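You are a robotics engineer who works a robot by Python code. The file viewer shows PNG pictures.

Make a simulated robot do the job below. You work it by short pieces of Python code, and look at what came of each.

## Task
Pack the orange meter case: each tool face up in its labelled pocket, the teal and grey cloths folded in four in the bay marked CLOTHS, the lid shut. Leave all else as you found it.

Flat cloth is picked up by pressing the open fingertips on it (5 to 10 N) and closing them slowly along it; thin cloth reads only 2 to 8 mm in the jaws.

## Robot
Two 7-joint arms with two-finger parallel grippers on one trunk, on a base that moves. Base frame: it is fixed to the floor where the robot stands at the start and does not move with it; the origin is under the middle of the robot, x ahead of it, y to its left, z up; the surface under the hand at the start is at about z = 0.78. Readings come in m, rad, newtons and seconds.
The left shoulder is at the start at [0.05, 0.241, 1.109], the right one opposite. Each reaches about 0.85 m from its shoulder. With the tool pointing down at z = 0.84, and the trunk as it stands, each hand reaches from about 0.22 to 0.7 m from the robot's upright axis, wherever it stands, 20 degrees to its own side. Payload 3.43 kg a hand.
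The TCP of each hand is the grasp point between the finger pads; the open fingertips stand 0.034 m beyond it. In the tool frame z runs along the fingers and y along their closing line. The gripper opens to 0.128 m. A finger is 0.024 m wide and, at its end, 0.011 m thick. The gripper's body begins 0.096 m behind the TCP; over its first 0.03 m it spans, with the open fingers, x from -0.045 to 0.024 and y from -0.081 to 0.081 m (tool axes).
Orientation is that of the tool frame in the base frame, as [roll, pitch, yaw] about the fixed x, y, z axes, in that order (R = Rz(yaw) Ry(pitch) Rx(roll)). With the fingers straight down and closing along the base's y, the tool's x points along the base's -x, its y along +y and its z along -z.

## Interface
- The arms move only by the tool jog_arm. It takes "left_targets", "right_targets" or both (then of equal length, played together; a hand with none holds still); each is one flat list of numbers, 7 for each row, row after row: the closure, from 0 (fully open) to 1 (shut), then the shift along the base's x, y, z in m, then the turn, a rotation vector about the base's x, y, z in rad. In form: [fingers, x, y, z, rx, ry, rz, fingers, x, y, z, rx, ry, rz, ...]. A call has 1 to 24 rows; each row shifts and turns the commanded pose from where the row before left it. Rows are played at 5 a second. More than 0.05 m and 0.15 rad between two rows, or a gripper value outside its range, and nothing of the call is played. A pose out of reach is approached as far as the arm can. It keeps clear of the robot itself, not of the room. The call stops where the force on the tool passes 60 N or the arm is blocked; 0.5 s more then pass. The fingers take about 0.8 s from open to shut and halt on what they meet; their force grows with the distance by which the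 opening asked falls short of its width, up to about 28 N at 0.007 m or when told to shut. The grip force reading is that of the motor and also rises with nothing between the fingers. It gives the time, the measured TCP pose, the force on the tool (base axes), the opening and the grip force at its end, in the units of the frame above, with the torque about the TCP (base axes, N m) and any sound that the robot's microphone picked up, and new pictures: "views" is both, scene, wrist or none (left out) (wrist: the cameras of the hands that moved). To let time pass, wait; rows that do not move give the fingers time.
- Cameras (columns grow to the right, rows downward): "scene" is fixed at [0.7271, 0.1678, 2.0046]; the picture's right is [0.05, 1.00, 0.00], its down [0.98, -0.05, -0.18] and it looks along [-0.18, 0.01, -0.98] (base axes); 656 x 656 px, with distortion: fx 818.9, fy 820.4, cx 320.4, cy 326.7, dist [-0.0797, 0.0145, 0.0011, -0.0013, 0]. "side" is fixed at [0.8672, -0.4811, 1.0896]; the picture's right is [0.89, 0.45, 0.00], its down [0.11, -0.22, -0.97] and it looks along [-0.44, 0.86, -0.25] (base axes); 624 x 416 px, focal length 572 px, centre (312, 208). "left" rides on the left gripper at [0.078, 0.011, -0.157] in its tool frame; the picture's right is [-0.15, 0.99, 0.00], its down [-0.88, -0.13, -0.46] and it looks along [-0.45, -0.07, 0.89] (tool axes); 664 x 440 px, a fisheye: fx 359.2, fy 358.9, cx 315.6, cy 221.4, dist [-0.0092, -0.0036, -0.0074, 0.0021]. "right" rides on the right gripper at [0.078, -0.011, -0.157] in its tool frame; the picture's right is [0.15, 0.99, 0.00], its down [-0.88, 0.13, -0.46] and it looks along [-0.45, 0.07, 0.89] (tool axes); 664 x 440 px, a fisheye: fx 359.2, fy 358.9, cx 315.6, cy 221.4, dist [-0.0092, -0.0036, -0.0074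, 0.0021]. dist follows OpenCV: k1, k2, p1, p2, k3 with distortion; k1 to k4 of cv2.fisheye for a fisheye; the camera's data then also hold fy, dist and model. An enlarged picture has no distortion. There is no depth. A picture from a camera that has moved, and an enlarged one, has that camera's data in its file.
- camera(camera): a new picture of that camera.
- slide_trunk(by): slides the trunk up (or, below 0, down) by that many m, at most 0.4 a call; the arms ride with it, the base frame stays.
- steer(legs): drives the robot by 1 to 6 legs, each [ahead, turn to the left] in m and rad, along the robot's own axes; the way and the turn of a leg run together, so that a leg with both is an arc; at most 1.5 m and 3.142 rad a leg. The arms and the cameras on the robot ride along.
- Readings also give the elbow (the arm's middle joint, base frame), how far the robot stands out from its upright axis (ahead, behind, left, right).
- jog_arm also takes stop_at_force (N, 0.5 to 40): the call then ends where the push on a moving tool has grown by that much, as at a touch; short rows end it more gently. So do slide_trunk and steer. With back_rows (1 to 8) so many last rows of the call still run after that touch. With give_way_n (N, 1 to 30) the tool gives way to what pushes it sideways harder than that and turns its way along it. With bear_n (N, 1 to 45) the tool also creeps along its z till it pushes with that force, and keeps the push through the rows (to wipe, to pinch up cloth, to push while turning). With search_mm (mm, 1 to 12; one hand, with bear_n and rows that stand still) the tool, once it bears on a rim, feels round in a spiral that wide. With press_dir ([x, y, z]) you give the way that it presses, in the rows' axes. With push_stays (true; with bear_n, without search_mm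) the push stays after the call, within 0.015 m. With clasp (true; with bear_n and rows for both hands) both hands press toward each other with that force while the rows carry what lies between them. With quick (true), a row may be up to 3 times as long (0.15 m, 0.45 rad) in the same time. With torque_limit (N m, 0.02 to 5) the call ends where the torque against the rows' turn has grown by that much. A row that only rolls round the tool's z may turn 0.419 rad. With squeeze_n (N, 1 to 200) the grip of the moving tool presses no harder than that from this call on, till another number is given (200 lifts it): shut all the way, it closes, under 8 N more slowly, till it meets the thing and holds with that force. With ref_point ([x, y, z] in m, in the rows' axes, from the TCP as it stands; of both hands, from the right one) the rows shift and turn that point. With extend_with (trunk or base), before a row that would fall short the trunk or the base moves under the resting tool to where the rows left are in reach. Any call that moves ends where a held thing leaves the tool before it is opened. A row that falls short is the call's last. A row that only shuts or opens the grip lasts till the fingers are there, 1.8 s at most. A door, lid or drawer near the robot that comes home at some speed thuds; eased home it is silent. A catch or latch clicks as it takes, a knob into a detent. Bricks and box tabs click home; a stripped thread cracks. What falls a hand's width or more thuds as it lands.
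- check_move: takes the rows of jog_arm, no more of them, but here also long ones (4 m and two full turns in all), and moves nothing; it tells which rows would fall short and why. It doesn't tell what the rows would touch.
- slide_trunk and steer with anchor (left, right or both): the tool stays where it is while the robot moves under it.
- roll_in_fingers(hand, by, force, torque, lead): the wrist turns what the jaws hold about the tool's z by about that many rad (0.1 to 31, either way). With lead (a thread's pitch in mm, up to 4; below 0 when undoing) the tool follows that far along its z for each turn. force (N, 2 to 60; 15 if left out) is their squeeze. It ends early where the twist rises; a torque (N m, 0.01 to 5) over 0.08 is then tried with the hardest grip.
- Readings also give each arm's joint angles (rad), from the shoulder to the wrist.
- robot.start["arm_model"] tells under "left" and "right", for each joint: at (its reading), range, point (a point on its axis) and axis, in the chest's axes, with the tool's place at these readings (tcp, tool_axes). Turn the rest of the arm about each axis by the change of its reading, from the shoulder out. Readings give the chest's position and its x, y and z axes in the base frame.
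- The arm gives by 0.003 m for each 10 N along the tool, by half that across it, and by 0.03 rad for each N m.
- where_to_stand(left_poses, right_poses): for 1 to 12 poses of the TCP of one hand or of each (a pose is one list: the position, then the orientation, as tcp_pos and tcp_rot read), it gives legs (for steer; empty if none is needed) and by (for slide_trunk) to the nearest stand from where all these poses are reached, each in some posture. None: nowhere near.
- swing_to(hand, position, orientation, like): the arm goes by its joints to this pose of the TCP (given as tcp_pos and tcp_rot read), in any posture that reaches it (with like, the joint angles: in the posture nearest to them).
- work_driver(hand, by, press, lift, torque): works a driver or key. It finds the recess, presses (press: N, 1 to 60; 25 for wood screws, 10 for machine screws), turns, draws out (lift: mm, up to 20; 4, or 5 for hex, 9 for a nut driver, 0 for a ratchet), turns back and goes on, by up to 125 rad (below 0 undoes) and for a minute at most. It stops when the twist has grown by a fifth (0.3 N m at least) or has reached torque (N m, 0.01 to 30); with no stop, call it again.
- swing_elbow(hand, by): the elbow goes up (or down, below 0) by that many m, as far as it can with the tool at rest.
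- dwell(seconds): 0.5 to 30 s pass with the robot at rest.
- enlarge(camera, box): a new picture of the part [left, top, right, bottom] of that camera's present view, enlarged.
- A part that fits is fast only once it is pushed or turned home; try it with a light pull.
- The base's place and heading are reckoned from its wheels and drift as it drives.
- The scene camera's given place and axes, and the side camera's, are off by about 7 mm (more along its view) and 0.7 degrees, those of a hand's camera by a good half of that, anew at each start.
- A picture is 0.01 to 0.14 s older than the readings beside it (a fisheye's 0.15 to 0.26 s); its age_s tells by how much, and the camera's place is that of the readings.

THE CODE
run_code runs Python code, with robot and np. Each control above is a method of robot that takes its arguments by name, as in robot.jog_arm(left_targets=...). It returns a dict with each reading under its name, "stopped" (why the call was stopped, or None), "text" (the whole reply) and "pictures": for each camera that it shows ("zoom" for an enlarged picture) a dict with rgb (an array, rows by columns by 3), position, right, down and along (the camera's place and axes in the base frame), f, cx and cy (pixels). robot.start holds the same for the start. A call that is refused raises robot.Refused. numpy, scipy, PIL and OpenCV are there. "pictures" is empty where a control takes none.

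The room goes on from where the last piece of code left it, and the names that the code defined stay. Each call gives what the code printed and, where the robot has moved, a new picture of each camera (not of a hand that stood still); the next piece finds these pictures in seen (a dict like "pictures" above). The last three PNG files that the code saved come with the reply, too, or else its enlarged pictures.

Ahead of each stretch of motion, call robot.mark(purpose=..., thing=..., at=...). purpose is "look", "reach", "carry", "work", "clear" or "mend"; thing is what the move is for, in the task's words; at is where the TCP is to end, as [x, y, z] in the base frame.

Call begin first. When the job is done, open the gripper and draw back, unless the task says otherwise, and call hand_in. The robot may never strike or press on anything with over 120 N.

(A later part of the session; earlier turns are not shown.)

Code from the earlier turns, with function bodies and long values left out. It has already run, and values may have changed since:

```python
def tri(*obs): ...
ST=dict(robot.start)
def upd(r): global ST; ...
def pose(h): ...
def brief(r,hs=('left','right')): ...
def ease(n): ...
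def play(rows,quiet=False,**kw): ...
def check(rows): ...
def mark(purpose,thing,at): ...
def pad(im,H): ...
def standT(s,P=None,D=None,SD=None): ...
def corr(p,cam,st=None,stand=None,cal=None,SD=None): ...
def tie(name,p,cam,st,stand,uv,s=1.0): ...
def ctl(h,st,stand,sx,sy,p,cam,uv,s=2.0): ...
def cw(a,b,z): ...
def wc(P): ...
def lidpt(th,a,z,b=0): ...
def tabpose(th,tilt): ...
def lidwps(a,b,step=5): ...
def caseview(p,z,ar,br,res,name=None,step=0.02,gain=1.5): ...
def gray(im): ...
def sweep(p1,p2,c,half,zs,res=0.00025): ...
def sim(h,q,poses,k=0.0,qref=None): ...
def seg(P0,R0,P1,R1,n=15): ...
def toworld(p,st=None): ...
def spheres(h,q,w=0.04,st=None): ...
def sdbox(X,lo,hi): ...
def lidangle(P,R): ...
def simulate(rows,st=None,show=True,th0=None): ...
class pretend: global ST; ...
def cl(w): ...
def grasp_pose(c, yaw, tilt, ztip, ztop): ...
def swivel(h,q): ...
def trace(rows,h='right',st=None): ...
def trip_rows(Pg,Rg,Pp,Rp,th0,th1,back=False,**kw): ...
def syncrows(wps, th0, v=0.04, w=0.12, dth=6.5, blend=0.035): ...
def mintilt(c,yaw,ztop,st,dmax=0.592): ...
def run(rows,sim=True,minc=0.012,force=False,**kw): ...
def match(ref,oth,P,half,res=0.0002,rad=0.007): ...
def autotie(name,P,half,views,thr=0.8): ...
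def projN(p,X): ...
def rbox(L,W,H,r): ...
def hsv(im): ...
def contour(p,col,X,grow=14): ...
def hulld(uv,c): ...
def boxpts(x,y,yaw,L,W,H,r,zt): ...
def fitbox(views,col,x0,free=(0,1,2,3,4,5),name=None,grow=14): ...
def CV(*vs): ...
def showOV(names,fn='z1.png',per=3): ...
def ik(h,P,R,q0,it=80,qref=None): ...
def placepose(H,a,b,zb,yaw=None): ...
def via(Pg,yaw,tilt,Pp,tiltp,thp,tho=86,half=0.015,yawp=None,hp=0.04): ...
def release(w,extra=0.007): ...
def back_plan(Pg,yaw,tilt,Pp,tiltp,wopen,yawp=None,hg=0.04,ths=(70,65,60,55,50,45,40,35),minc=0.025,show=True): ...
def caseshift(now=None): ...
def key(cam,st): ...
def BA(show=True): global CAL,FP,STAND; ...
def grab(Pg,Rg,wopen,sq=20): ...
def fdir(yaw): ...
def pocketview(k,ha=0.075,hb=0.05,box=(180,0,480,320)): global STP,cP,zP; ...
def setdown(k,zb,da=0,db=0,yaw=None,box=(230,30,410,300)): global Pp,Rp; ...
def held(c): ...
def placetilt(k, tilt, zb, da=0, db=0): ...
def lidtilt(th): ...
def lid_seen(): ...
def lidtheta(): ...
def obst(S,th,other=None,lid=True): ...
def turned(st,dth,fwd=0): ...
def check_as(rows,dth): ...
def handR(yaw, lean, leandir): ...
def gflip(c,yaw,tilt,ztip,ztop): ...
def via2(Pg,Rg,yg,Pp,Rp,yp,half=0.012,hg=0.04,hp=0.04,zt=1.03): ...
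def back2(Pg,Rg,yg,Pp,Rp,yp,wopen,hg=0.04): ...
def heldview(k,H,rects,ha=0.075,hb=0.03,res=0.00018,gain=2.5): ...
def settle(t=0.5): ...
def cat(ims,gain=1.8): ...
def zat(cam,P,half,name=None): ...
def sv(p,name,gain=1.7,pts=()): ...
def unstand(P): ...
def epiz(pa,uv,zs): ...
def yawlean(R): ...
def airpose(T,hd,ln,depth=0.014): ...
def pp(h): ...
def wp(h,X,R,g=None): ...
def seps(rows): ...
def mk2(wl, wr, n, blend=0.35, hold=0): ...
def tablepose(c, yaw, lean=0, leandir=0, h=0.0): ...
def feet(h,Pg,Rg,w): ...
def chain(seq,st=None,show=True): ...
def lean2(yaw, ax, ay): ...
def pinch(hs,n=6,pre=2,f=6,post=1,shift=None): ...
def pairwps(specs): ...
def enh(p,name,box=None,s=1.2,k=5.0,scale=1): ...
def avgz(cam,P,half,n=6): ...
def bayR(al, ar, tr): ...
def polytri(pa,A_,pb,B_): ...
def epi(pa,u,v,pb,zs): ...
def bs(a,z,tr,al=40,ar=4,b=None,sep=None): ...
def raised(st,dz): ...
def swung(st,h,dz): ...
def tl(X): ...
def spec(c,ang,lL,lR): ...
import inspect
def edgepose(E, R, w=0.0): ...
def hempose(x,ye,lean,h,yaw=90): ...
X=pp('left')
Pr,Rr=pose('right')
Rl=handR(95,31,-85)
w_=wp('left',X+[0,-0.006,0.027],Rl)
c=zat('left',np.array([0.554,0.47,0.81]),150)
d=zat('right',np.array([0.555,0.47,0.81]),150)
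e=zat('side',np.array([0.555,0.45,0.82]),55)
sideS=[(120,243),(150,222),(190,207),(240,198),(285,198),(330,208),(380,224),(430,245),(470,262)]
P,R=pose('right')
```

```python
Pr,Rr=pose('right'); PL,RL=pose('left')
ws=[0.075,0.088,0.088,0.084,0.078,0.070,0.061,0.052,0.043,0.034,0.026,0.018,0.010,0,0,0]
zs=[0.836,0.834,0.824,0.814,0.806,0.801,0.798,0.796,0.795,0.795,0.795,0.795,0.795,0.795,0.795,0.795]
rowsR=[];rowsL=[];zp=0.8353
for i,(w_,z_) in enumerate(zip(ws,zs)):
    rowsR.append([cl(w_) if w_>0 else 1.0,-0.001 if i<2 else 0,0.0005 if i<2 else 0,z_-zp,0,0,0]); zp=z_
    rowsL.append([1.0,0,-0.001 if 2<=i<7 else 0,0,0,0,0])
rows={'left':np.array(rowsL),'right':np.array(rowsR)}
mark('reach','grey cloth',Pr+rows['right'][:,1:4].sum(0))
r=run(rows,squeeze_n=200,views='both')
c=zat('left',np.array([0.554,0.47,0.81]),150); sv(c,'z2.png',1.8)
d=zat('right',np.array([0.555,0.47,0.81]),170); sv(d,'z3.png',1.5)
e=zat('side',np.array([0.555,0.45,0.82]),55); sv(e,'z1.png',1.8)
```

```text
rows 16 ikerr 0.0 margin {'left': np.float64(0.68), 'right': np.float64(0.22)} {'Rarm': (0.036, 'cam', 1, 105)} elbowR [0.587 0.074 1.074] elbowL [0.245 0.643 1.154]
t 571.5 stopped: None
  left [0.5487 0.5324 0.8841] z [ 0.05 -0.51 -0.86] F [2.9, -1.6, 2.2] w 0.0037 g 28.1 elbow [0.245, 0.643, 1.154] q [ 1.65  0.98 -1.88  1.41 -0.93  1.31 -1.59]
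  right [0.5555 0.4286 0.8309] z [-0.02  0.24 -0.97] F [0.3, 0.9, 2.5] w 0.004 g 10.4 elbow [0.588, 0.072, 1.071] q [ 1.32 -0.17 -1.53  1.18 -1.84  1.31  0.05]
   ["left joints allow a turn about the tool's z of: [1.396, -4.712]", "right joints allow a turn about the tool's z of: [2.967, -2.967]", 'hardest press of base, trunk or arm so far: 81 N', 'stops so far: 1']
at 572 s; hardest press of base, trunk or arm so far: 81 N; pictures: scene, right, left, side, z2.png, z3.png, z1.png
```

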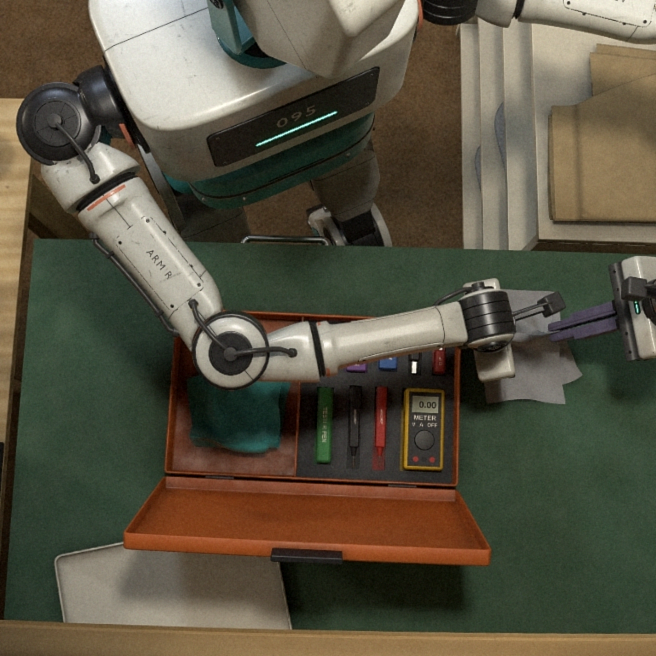

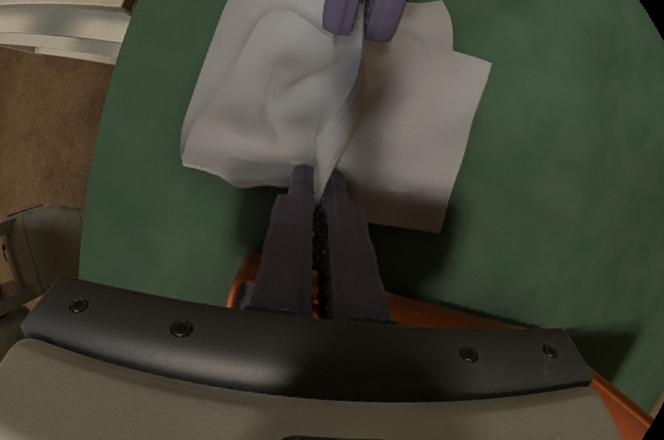

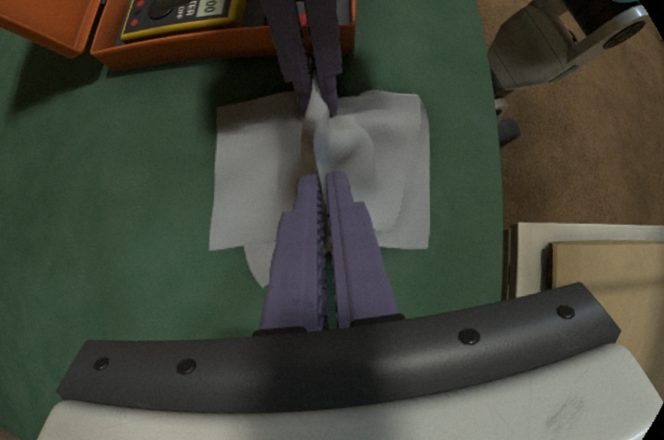

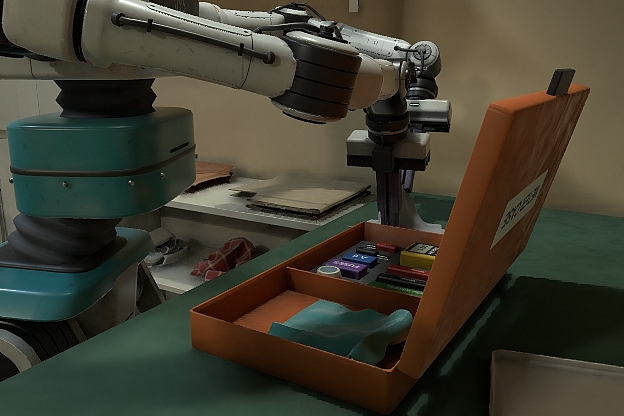

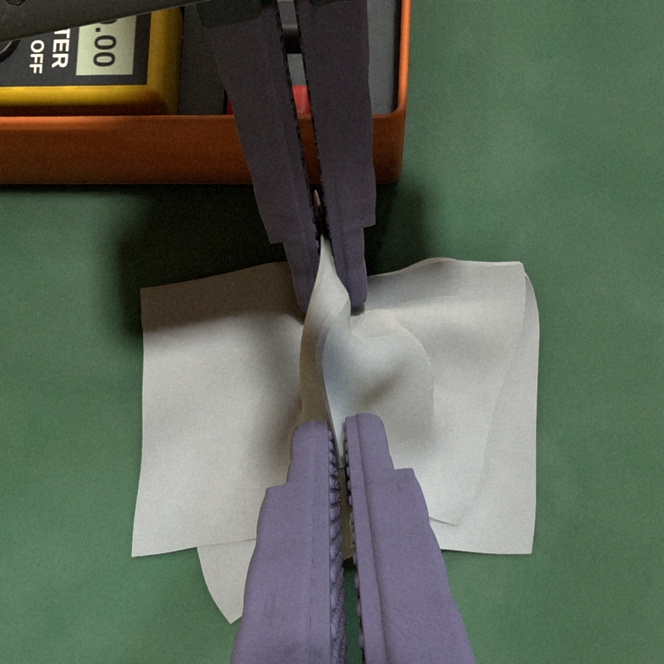

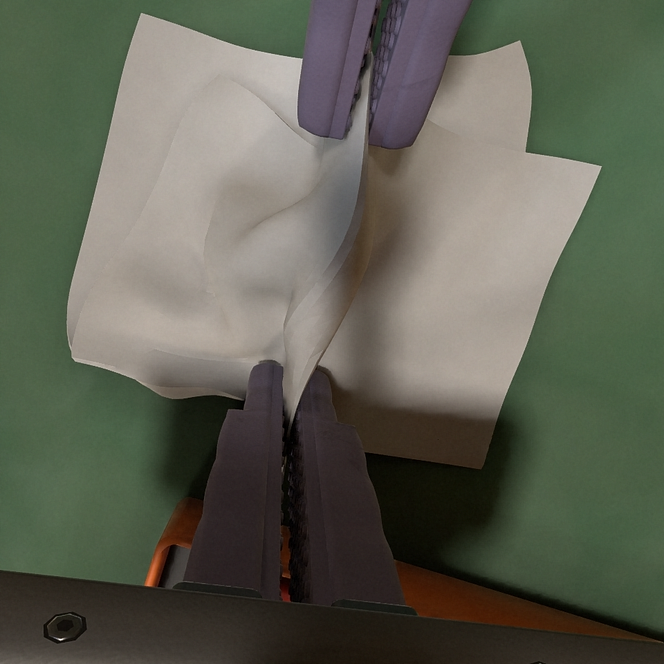

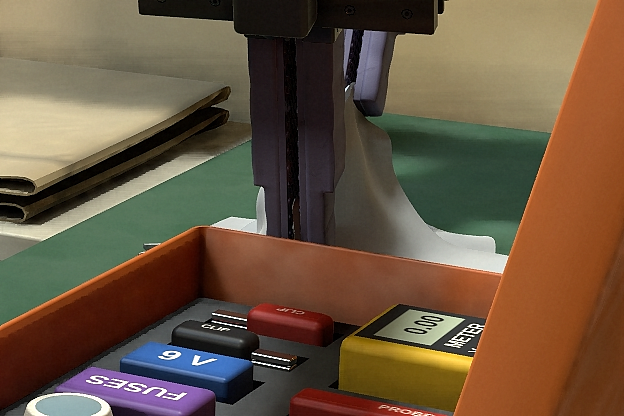

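```python
for k,a_,b_ in(('bot near',(532,553),(140,13)),('top near',(458,525),(218,73)),('bot far',(231,622),(520,41)),('top far',(132,556),(601,166)),('sp far',(141,289),(482,468)),('sp near',(522,263),(73,360))):
    print(k,tri((c,*a_),(d,*b_)))
print('apex',tri((c,317,193),(e,294,203)))
print(pp('left'),pp('right'),np.linalg.norm(pp('left')-pp('right')))
r=upd(robot.dwell(seconds=0.5)); brief(r)
```

```text
bot near (array([0.4758, 0.5494, 0.7863]), [0.0003, 0.0003])
top near (array([0.5057, 0.5367, 0.7919]), [0.0, 0.0])
bot far (array([0.6025, 0.5736, 0.7873]), [0.0001, 0.0001])
top far (array([0.645 , 0.5441, 0.7868]), [0.0002, 0.0002])
sp far (array([0.6376, 0.4268, 0.7895]), [0.0003, 0.0003])
sp near (array([0.4765, 0.4332, 0.8023]), [0.0005, 0.0005])
apex (array([0.5565, 0.4151, 0.8331]), [0.0013, 0.0013])
[0.5499 0.5191 0.8618] [0.5549 0.4349 0.8057] 0.10128709800712003
t 572.0 stopped: None
  left [0.5487 0.5324 0.8841] z [ 0.05 -0.51 -0.86] F [2.7, -1.7, 2.2] w 0.0037 g 27.7 elbow [0.245, 0.643, 1.154] q [ 1.65  0.98 -1.88  1.41 -0.93  1.31 -1.59]
  right [0.5555 0.4286 0.8309] z [-0.02  0.24 -0.97] F [0.3, 0.9, 2.4] w 0.004 g 10.5 elbow [0.588, 0.072, 1.071] q [ 1.32 -0.17 -1.53  1.18 -1.84  1.31  0.05]
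   ['hardest press of base, trunk or arm so far: 81 N', 'stops so far: 1']
at 572 s; hardest press of base, trunk or arm so far: 81 N; pictures: scene, side
```

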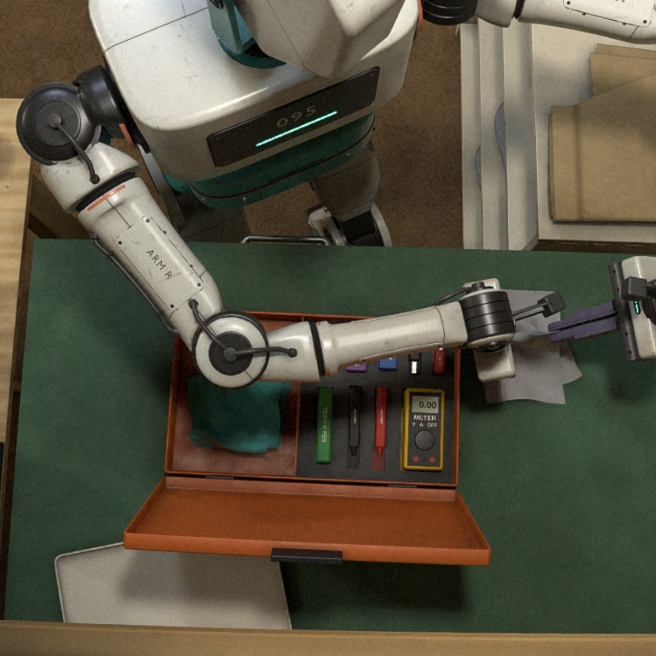

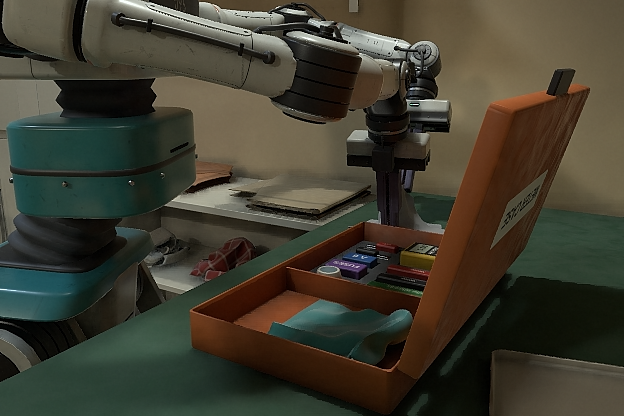

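```python
DL,DR=0.009,-0.004
print(pp('left').round(4),pp('right').round(4),np.linalg.norm(pp('left')-pp('right')).round(4))
SEP=0.107; bc=-0.130
s1=[((0.552,0.474,0.905),93,0.108,handR(93,34,-87),handR(-87,12,93)),
    ((0.552,0.455,0.985),91,0.107,handR(91,36,-89),handR(-89,10,91)),
    ((0.55,0.36,1.0),88,0.107,handR(88,39,-92),handR(-92,4,88))]
rows=mk2(*pairwps(s1),14); print(seps(rows)); st,w=simulate(rows); print(check(rows)[:200])
st2=swung(st,'right',0.08)
s2=[((0.50,0.20,0.992),86,SEP,*bayR(40,3,-14)),bs(-0.125,0.985,-22,42,0)]
st3=chain([pairwps([s]) for s in s2],st2)
```

```text
[0.5491 0.5278 0.8764] [0.5556 0.4276 0.8348] 0.1086
[0.108 0.106 0.106 0.107 0.108 0.108 0.107 0.107 0.107 0.107 0.107 0.107
 0.107 0.107]
rows 14 ikerr 0.0 margin {'left': np.float64(0.49), 'right': np.float64(0.22)} {'Rarm': (0.033, 'cam', 13, 105)} elbowR [0.63  0.009 1.182] elbowL [0.264 0.633 1.19 ]
every row is in reach
rows 6 ikerr 0.0 margin {'left': np.float64(0.61), 'right': np.float64(0.36)} {'Rarm': (0.033, 'cam', 0, 105), 'Llshelf': (0.053, 'elbow', 5, 105)} elbowR [ 0.633 -0.155  1.243] elbowL [0.33  0.598 1.204]
rows 5 ikerr 0.0 margin {'left': np.float64(0.67), 'right': np.float64(0.1)} {'Rfan': (0.053, 'elbow', 4, 105), 'Rarm': (0.032, 'cam', 3, 105), 'Llshelf': (0.05, 'elbow', 1, 105)} elbowR [ 0.571 -0.309  1.195] elbowL [0.416 0.513 1.205]
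at 572 s; hardest press of base, trunk or arm so far: 81 N; pictures: scene, side
```

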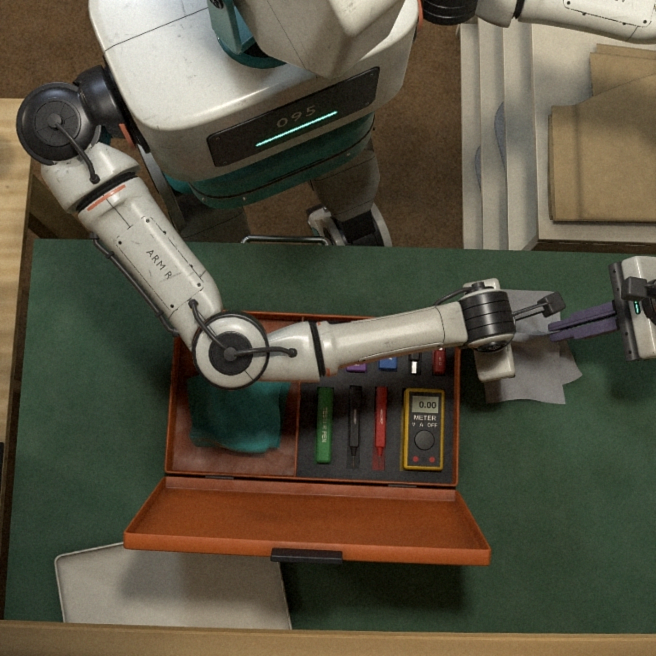

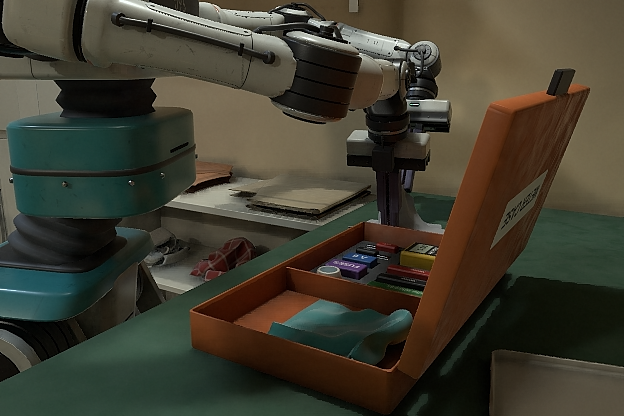

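```python
mark('carry','grey cloth',pairwps(s1)[0][-1][0])
r=run(rows,views='both')
M=(pp('left')+pp('right'))/2
e=zat('side',M-[0,0,0.07],85); sv(e,'z1.png',1.8)
c=zat('left',M-[0,0,0.06],170); sv(c,'z2.png',1.8)
d=zat('right',M-[0,0,0.06],170); sv(d,'z3.png',1.5)
```

```text
rows 14 ikerr 0.0 margin {'left': np.float64(0.49), 'right': np.float64(0.22)} {'Rarm': (0.033, 'cam', 13, 105)} elbowR [0.63  0.009 1.182] elbowL [0.264 0.633 1.19 ]
t 575.3 stopped: None
  left [0.552  0.418  1.0072] z [-0.02 -0.63 -0.78] F [1.2, -0.3, 1.5] w 0.0037 g 28.2 elbow [0.264, 0.634, 1.194] q [ 1.79  0.91 -1.76  1.59 -0.77  1.4  -1.38]
  right [0.5483 0.306  0.9967] z [ 0.    0.07 -1.  ] F [-2.3, 0.7, -0.3] w 0.004 g 10.6 elbow [0.632, 0.01, 1.163] q [ 1.59  0.07 -1.34  1.61 -1.57  1.74  0.39]
   ["left joints allow a turn about the tool's z of: [1.745, -4.712]", "right joints allow a turn about the tool's z of: [2.618, -3.316]", 'hardest press of base, trunk or arm so far: 81 N', 'stops so far: 1']
at 576 s; hardest press of base, trunk or arm so far: 81 N; pictures: scene, right, left, side, z1.png, z2.png, z3.png
```

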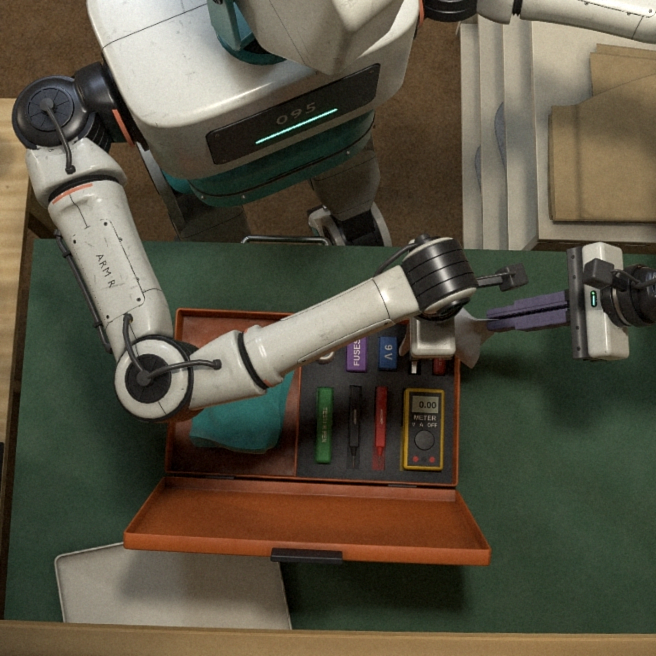

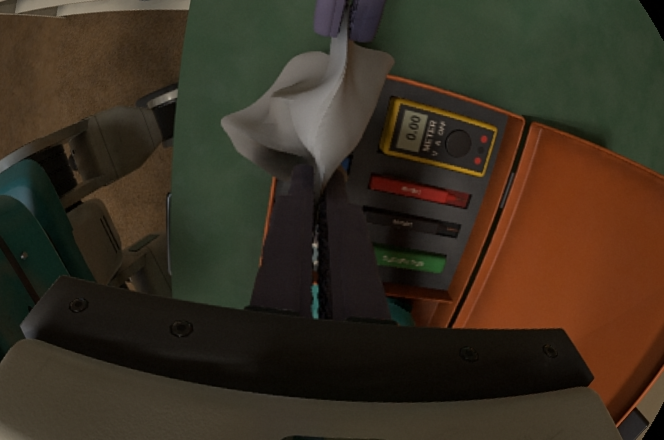

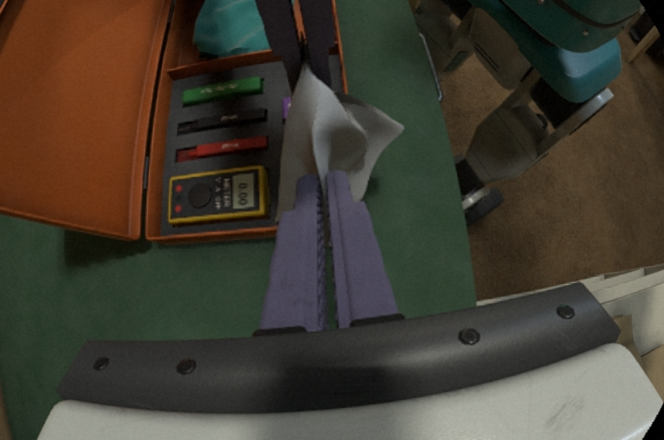

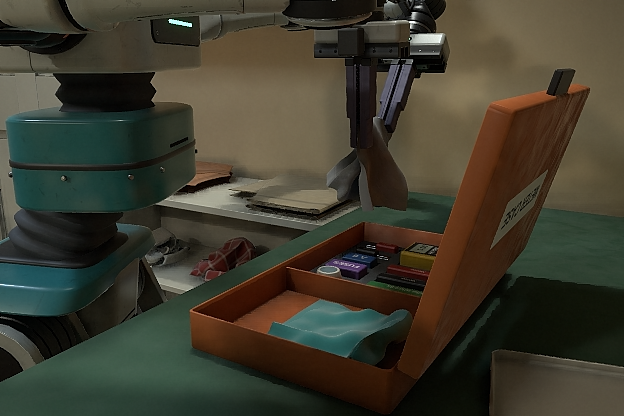

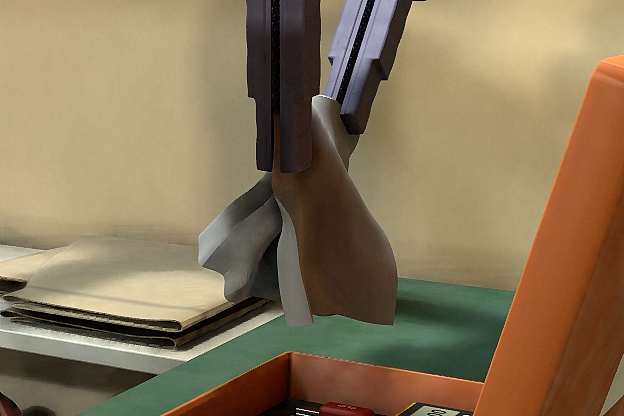

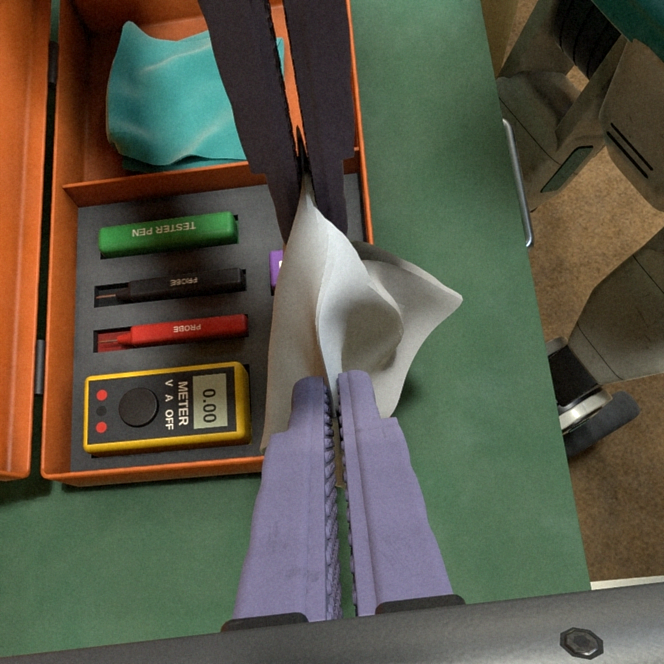

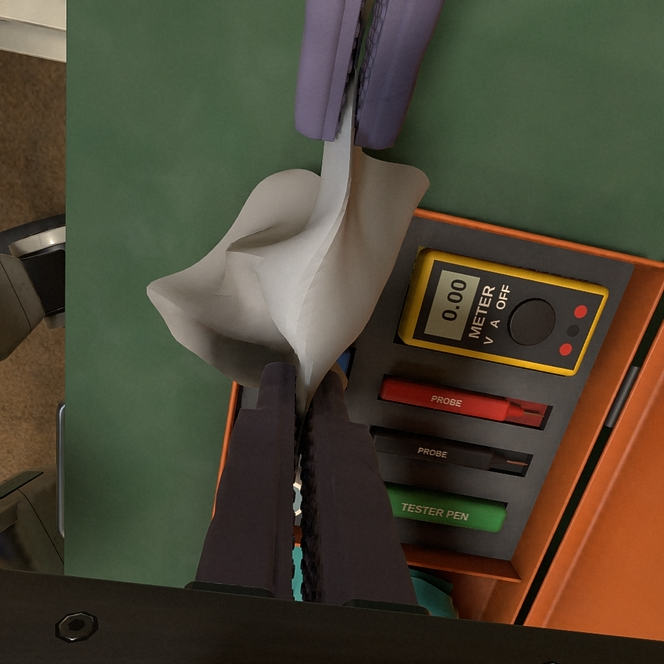

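```python
print('near tip',tri((c,462,298),(d,147,290),(e,199,262)))
print('far hem',tri((d,429,183),(e,398,280)),tri((d,429,183),(e,394,325)))
print('far sp',tri((d,346,380),(e,312,324)),tri((d,346,380),(e,288,325)))
print(pp('left'),pp('right'))
e2=avgz('side',M-[0,0,0.085],55,4); sv(e2,'z1.png',2.2)
q=zat('scene',M-[0,0,0.07],70); sv(q,'z2.png',1.6)
d2=avgz('right',M+[-0.02,0,-0.07],100,3); sv(d2,'z3.png',1.9)
```

```text
near tip (array([0.4777, 0.3288, 0.8973]), [0.0049, 0.0033, 0.005])
far hem (array([0.5983, 0.3894, 0.8831]), [0.0005, 0.0005]) (array([0.601 , 0.3899, 0.8535]), [0.0036, 0.0036])
far sp (array([0.5755, 0.2921, 0.8732]), [0.0004, 0.0004]) (array([0.5689, 0.2892, 0.8723]), [0.0068, 0.0068])
[0.5518 0.4123 1.0002] [0.5483 0.3057 1.0007]
at 576 s; hardest press of base, trunk or arm so far: 81 N; pictures: z1.png, z2.png, z3.png
```

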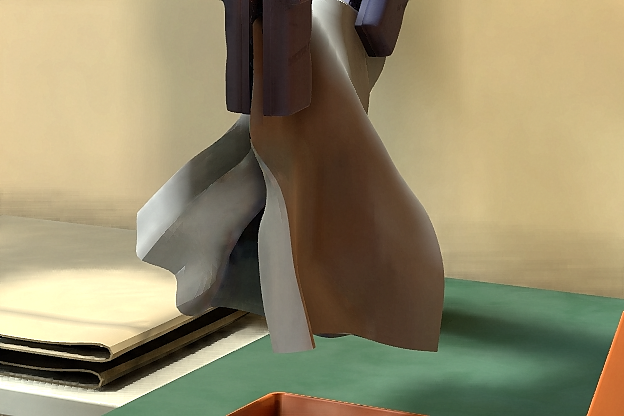

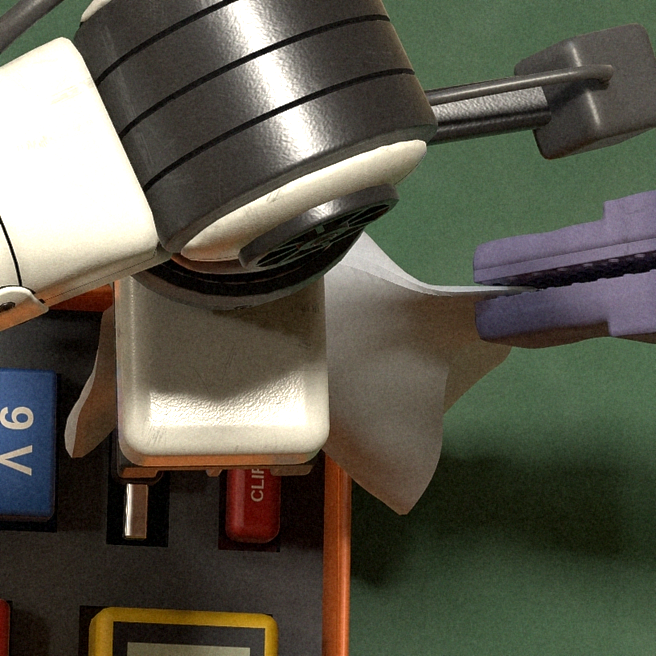

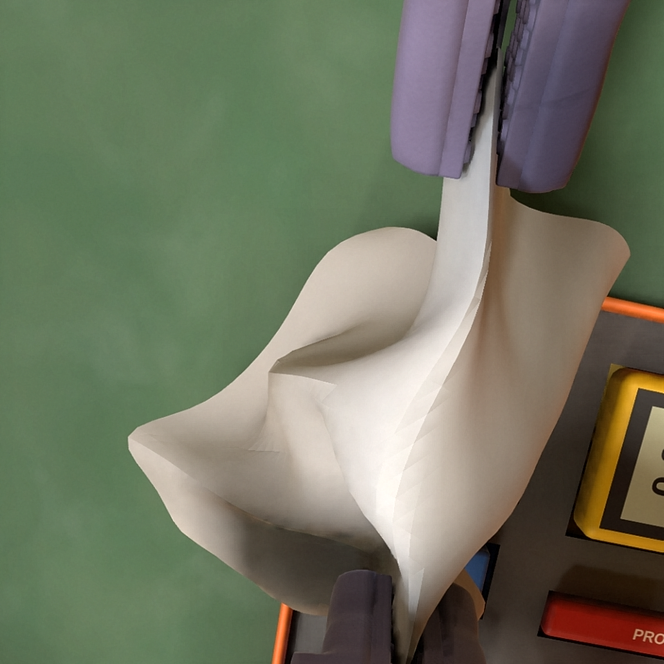

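```python
SEP=0.112; bc=-0.122
s2=[((0.50,0.20,0.992),86,0.111,*bayR(40,3,-14)),bs(-0.135,0.985,-24,41,1),bs(-0.145,0.958,-27,41,1)]
st2=swung(ST,'right',0.08)
with pretend(st2):
    rows=mk2(*pairwps(s2),14); st3,w=simulate(rows,st2)
s3=[bs(-0.135,0.925,-29,40,0),bs(-0.09,0.893,-29,39,0),bs(-0.04,0.872,-25,38,0),bs(0.005,0.858,-19,38,1),bs(0.045,0.848,-13,38,2)]
chain([pairwps([s]) for s in s3],st3);
```

```text
rows 14 ikerr 0.0 margin {'left': np.float64(0.62), 'right': np.float64(0.07)} {'Rfan': (0.043, 'elbow', 13, 105), 'Rarm': (0.033, 'cam', 0, 105), 'Llshelf': (0.048, 'elbow', 9, 105)} elbowR [ 0.577 -0.307  1.167] elbowL [0.416 0.519 1.19 ]
rows 1 ikerr 0.0 margin {'left': np.float64(0.63), 'right': np.float64(0.14)} {'Rfan': (0.041, 'elbow', 0, 105), 'Rarm': (0.031, 'cam', 0, 105)} elbowR [ 0.581 -0.304  1.154] elbowL [0.427 0.506 1.171]
rows 2 ikerr 0.0 margin {'left': np.float64(0.52), 'right': np.float64(0.22)} {'Rfan': (0.04, 'elbow', 0, 105), 'Rbox': (0.056, 'elbow', 1, 105), 'Rarm': (0.028, 'cam', 1, 105)} elbowR [ 0.583 -0.301  1.145] elbowL [0.444 0.475 1.147]
rows 2 ikerr 0.0 margin {'left': np.float64(0.4), 'right': np.float64(0.37)} {'Rfan': (0.043, 'elbow', 0, 105), 'Rbox': (0.051, 'elbow', 1, 105), 'Rarm': (0.026, 'cam', 1, 105)} elbowR [ 0.588 -0.295  1.142] elbowL [0.457 0.442 1.133]
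rows 2 ikerr 0.0 margin {'left': np.float64(0.32), 'right': np.float64(0.48)} {'Rlid': (0.042, 'body', 1, 105), 'Rfan': (0.047, 'elbow', 0, 105), 'Rbox': (0.051, 'elbow', 1, 105), 'Rarm': (0.027, 'cam', 0, 105), 'Llid': (0.043, 'body', 1, 105)} elbowR [ 0.589 -0.293  1.141] elbowL [0.463 0.417 1.122]
rows 2 ikerr 0.0 margin {'left': np.float64(0.24), 'right': np.float64(0.55)} {'Rlid': (0.014, 'body', 1, 105), 'Rfan': (0.048, 'elbow', 0, 105), 'Rbox': (0.05, 'elbow', 1, 105), 'Rarm': (0.029, 'cam', 0, 105), 'Llid': (0.013, 'body', 1, 105)} elbowR [ 0.59  -0.292  1.141] elbowL [0.467 0.392 1.113]
at 576 s; hardest press of base, trunk or arm so far: 81 N; pictures: none, as the robot has not moved
```

```python
mark('carry','grey cloth',pairwps(s2)[0][-1][0])
r=upd(robot.swing_elbow(hand='right',by=0.08)); brief(r,['right'])
rows=mk2(*pairwps(s2),15); print(seps(rows))
r=run(rows,views='both')
M=(pp('left')+pp('right'))/2
e=zat('side',M-[0,0,0.07],100); sv(e,'z1.png',1.8)
c=zat('left',M-[0,0,0.06],170); sv(c,'z2.png',1.8)
d=zat('right',M-[0,0,0.06],170); sv(d,'z3.png',1.5)
```

```text
t 577.2 stopped: None
  right [0.5478 0.3065 0.9963] z [ 0.    0.06 -1.  ] F [-2.7, 0.0, 0.6] w 0.004 g 10.6 elbow [0.623, -0.0, 1.234] q [ 1.84  0.09 -1.61  1.61 -1.32  1.48  0.36]
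   ['hardest press of base, trunk or arm so far: 81 N', 'stops so far: 1']
[0.107 0.108 0.108 0.109 0.109 0.11  0.111 0.111 0.111 0.111 0.112 0.112
 0.112 0.112 0.112]
rows 15 ikerr 0.0 margin {'left': np.float64(0.61), 'right': np.float64(0.07)} {'Rfan': (0.04, 'elbow', 14, 105), 'Rarm': (0.033, 'cam', 0, 105), 'Llshelf': (0.048, 'elbow', 9, 105)} elbowR [ 0.578 -0.307  1.161] elbowL [0.416 0.519 1.19 ]
t 581.1 stopped: None
  left [0.4772 0.1195 0.9644] z [-0.4  -0.62 -0.67] F [0.6, -0.5, 1.7] w 0.0037 g 28.2 elbow [0.418, 0.516, 1.193] q [ 1.72  0.27 -1.83  1.77 -0.62  1.03 -0.74]
  right [0.4631 0.0028 0.9544] z [-0.46  0.06 -0.89] F [0.1, 1.8, 2.1] w 0.004 g 10.7 elbow [0.574, -0.311, 1.16] q [ 1.62  1.18 -1.58  2.44 -1.06  1.49  0.15]
   ["left joints allow a turn about the tool's z of: [2.618, -4.538]", "right joints allow a turn about the tool's z of: [2.967, -3.142]", 'hardest press of base, trunk or arm so far: 81 N', 'stops so far: 1']
at 581 s; hardest press of base, trunk or arm so far: 81 N; pictures: scene, right, left, side, z1.png, z2.png, z3.png
```

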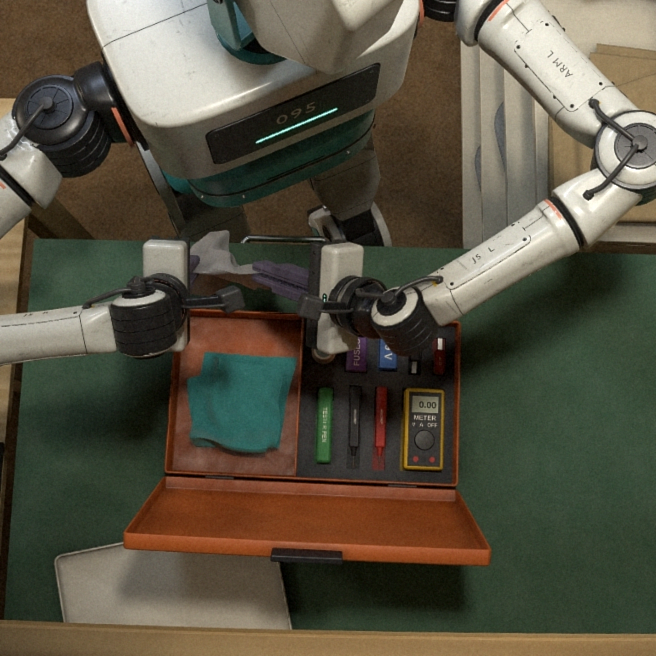

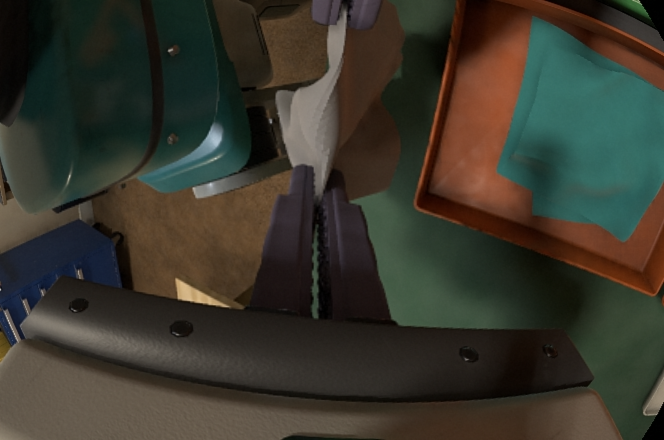

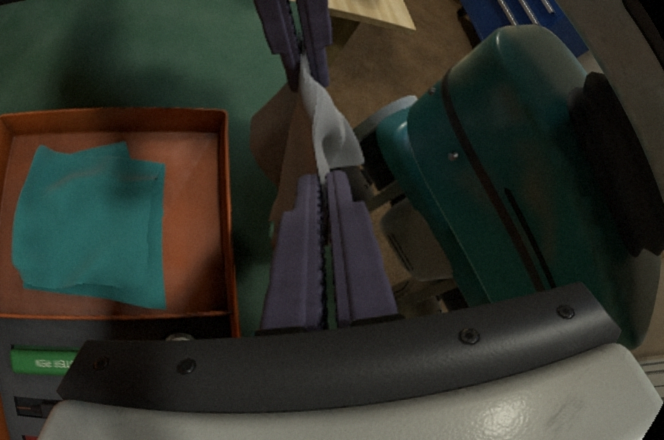

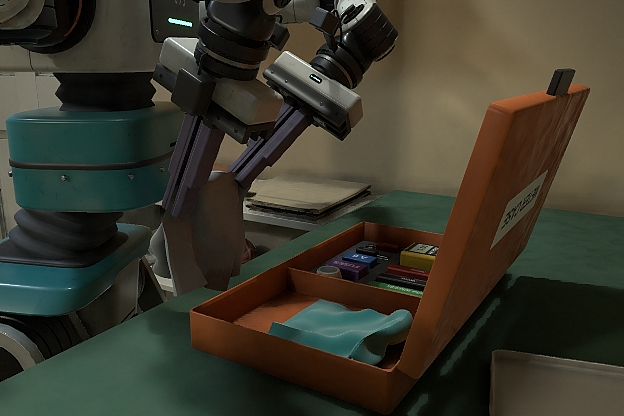

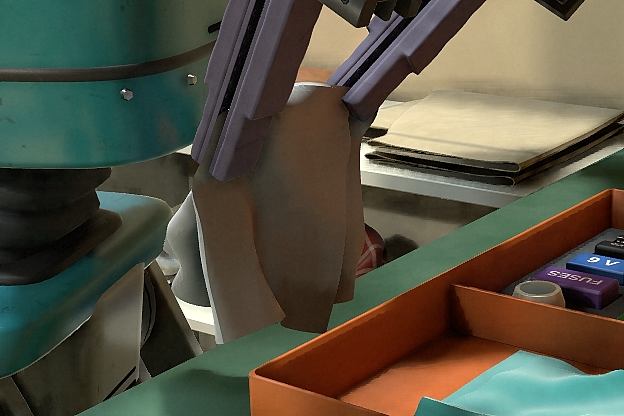

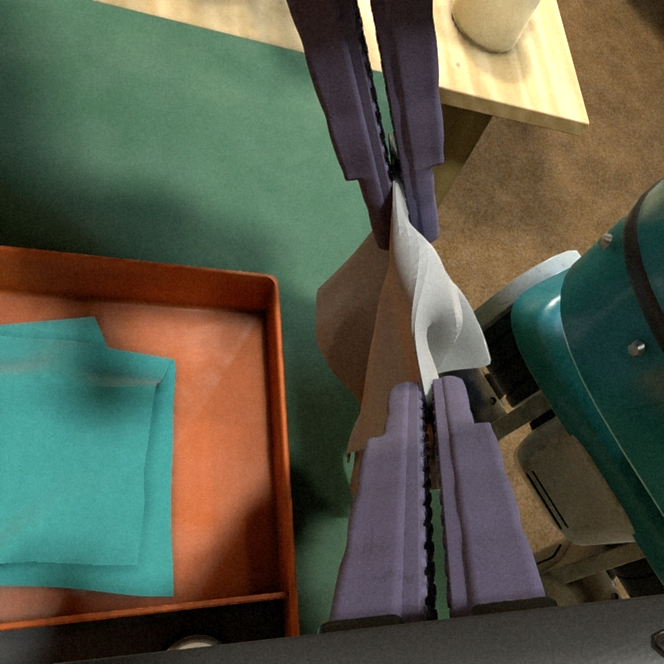

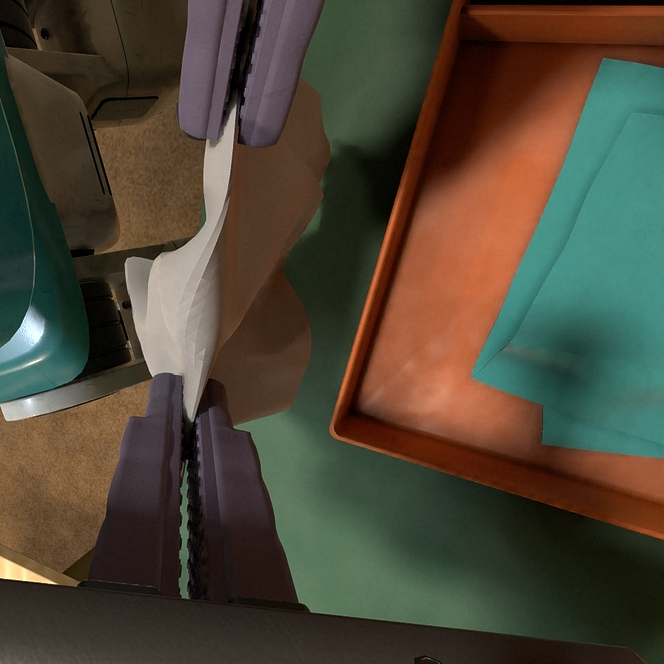

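```python
for k,o in {'sp corner':((e,217,343),(d,232,425)),'sp fold':((e,285,315),(d,292,408)),'outer hem':((e,325,332),(d,323,197)),'inner hem':((e,352,300),(d,305,78)),'near tip':((e,167,240),(d,128,260),(c,487,365))}.items():
    X,er=tri(*o); print(k,np.round(wc(X),3),round(X[2],3),er)
print(np.round(wc(pp('left')),3),np.round(wc(pp('right')),3))
```

```text
sp corner [-0.16  -0.206  0.838] 0.838 [0.0134, 0.0134]
sp fold [-0.128 -0.184  0.851] 0.851 [0.0112, 0.0112]
outer hem [-0.161 -0.096  0.799] 0.799 [0.0016, 0.0016]
inner hem [-0.182 -0.045  0.799] 0.799 [0.0003, 0.0003]
near tip [-0.239 -0.143  0.857] 0.857 [0.005, 0.0055, 0.0035]
[-0.146 -0.067  0.958] [-0.145 -0.178  0.958]
at 581 s; hardest press of base, trunk or arm so far: 81 N; pictures: none, as the robot has not moved
```

```python
bc=-0.115
s3=[bs(-0.140,0.925,-29,40,0),bs(-0.09,0.893,-29,39,0),bs(-0.04,0.872,-25,38,0),bs(0.015,0.858,-19,38,1)]
rows=mk2(*pairwps(s3),15); print(seps(rows))
mark('carry','grey cloth',pairwps(s3)[0][-1][0])
r=run(rows,views='both')
e=zat('side',cw(-0.03,-0.115,0.82),115); sv(e,'z1.png',1.8)
q=zat('scene',cw(-0.02,-0.115,0.80),95); sv(q,'z2.png',1.5)
d=zat('right',cw(-0.04,-0.115,0.81),215); sv(d,'z3.png',1.5)
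```

```text
[0.112 0.112 0.112 0.112 0.112 0.112 0.112 0.112 0.112 0.112 0.112 0.112
 0.112 0.112 0.112]
rows 15 ikerr 0.0 margin {'left': np.float64(0.3), 'right': np.float64(0.09)} {'Rlid': (0.032, 'body', 14, 105), 'Rfan': (0.04, 'elbow', 0, 105), 'Rbox': (0.043, 'elbow', 14, 105), 'Rarm': (0.026, 'cam', 9, 105), 'Llid': (0.034, 'body', 14, 105)} elbowR [ 0.594 -0.286  1.134] elbowL [0.464 0.41  1.121]
t 584.7 stopped: None
  left [0.637  0.1133 0.8648] z [-0.31 -0.59 -0.75] F [0.3, -2.4, 0.4] w 0.0037 g 27.7 elbow [0.465, 0.408, 1.121] q [ 1.48 -0.11 -1.86  0.91 -0.71  1.26 -1.13]
  right [ 0.6232 -0.0031  0.8543] z [-0.32  0.04 -0.95] F [-2.1, 1.2, -0.4] w 0.004 g 10.6 elbow [0.592, -0.288, 1.134] q [ 1.46  1.08 -1.69  1.95 -1.37  1.45 -0.27]
   ["left joints allow a turn about the tool's z of: [1.92, -4.014]", "right joints allow a turn about the tool's z of: [3.316, -2.618]", 'hardest press of base, trunk or arm so far: 81 N', 'stops so far: 1']
at 585 s; hardest press of base, trunk or arm so far: 81 N; pictures: scene, right, left, side, z1.png, z2.png, z3.png
```

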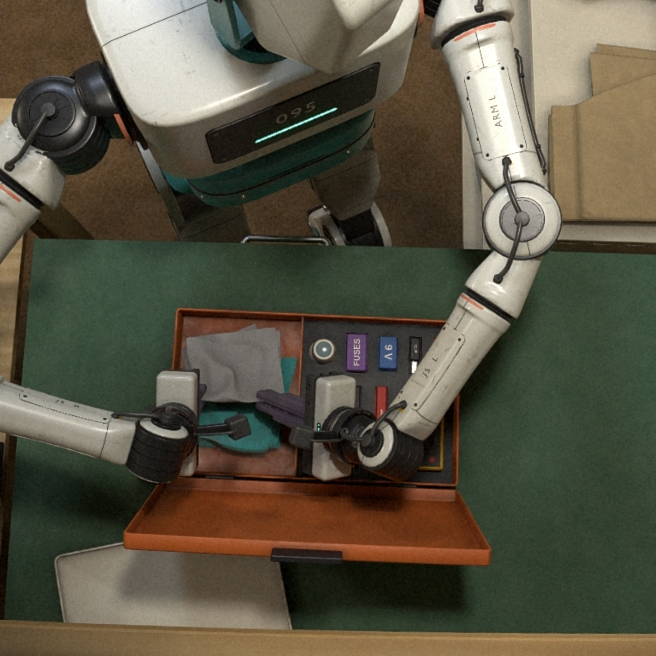

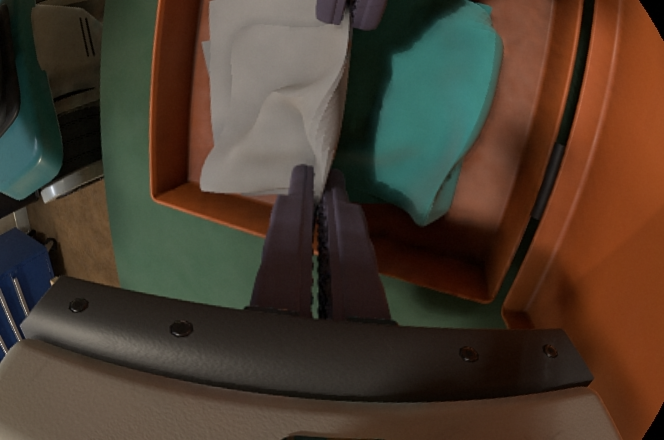

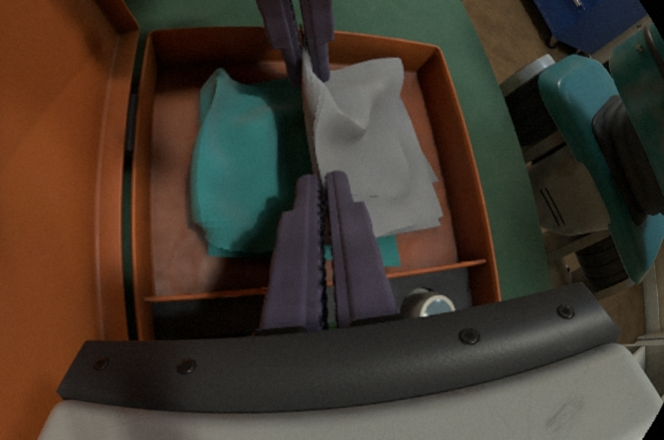

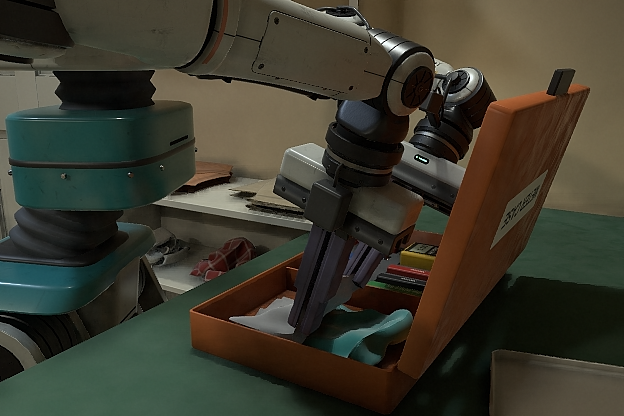

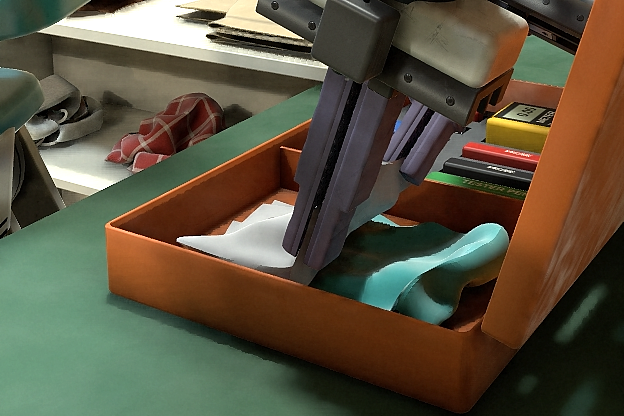

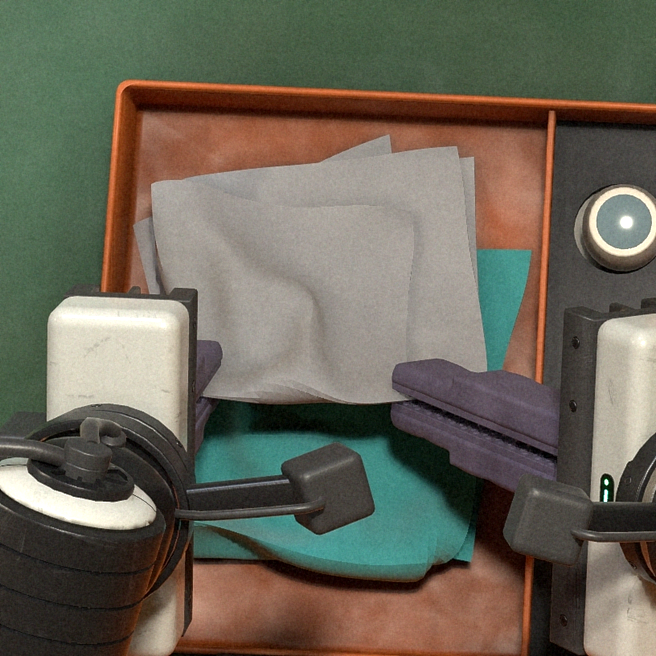

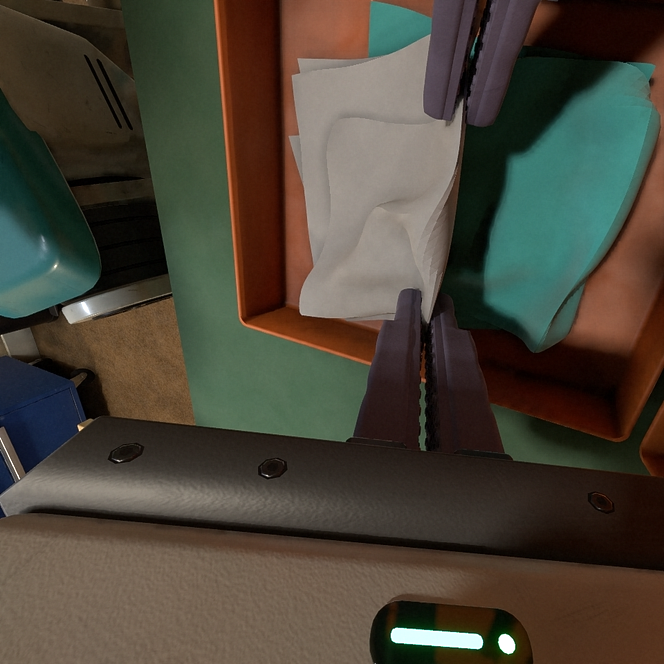

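```python
bc=-0.110
s4=[bs(0.025,0.847,-20,38,1)]
rows=mk2(*pairwps(s4),3)
g=cl(0.016)
for h,wps in zip(('left','right'),pairwps(s4)):
    u=-wps[0][1][:,2]
    rows[h]=np.vstack([rows[h],[[g,0,0,0,0,0,0],[g]+list(u*0.005)+[0,0,0],[g]+list(u*0.014)+[0,0,0],[g]+list(u*0.018)+[0,0,0],[g]+list(u*0.012+[0,0,0.004])+[0,0,0],[g]+list(u*0.003+[0,0,0.008])+[0,0,0]]])
st,w=simulate(rows)
```

```text
rows 9 ikerr 0.0 margin {'left': np.float64(0.24), 'right': np.float64(0.42)} {'Rlid': (0.014, 'body', 6, 105), 'Rfan': (0.055, 'elbow', 0, 105), 'Rbox': (0.038, 'elbow', 2, 105), 'Rarm': (0.027, 'cam', 0, 105), 'Llid': (0.017, 'body', 7, 105)} elbowR [ 0.6   -0.279  1.15 ] elbowL [0.467 0.403 1.134]
at 585 s; hardest press of base, trunk or arm so far: 81 N; pictures: none, as the robot has not moved
```

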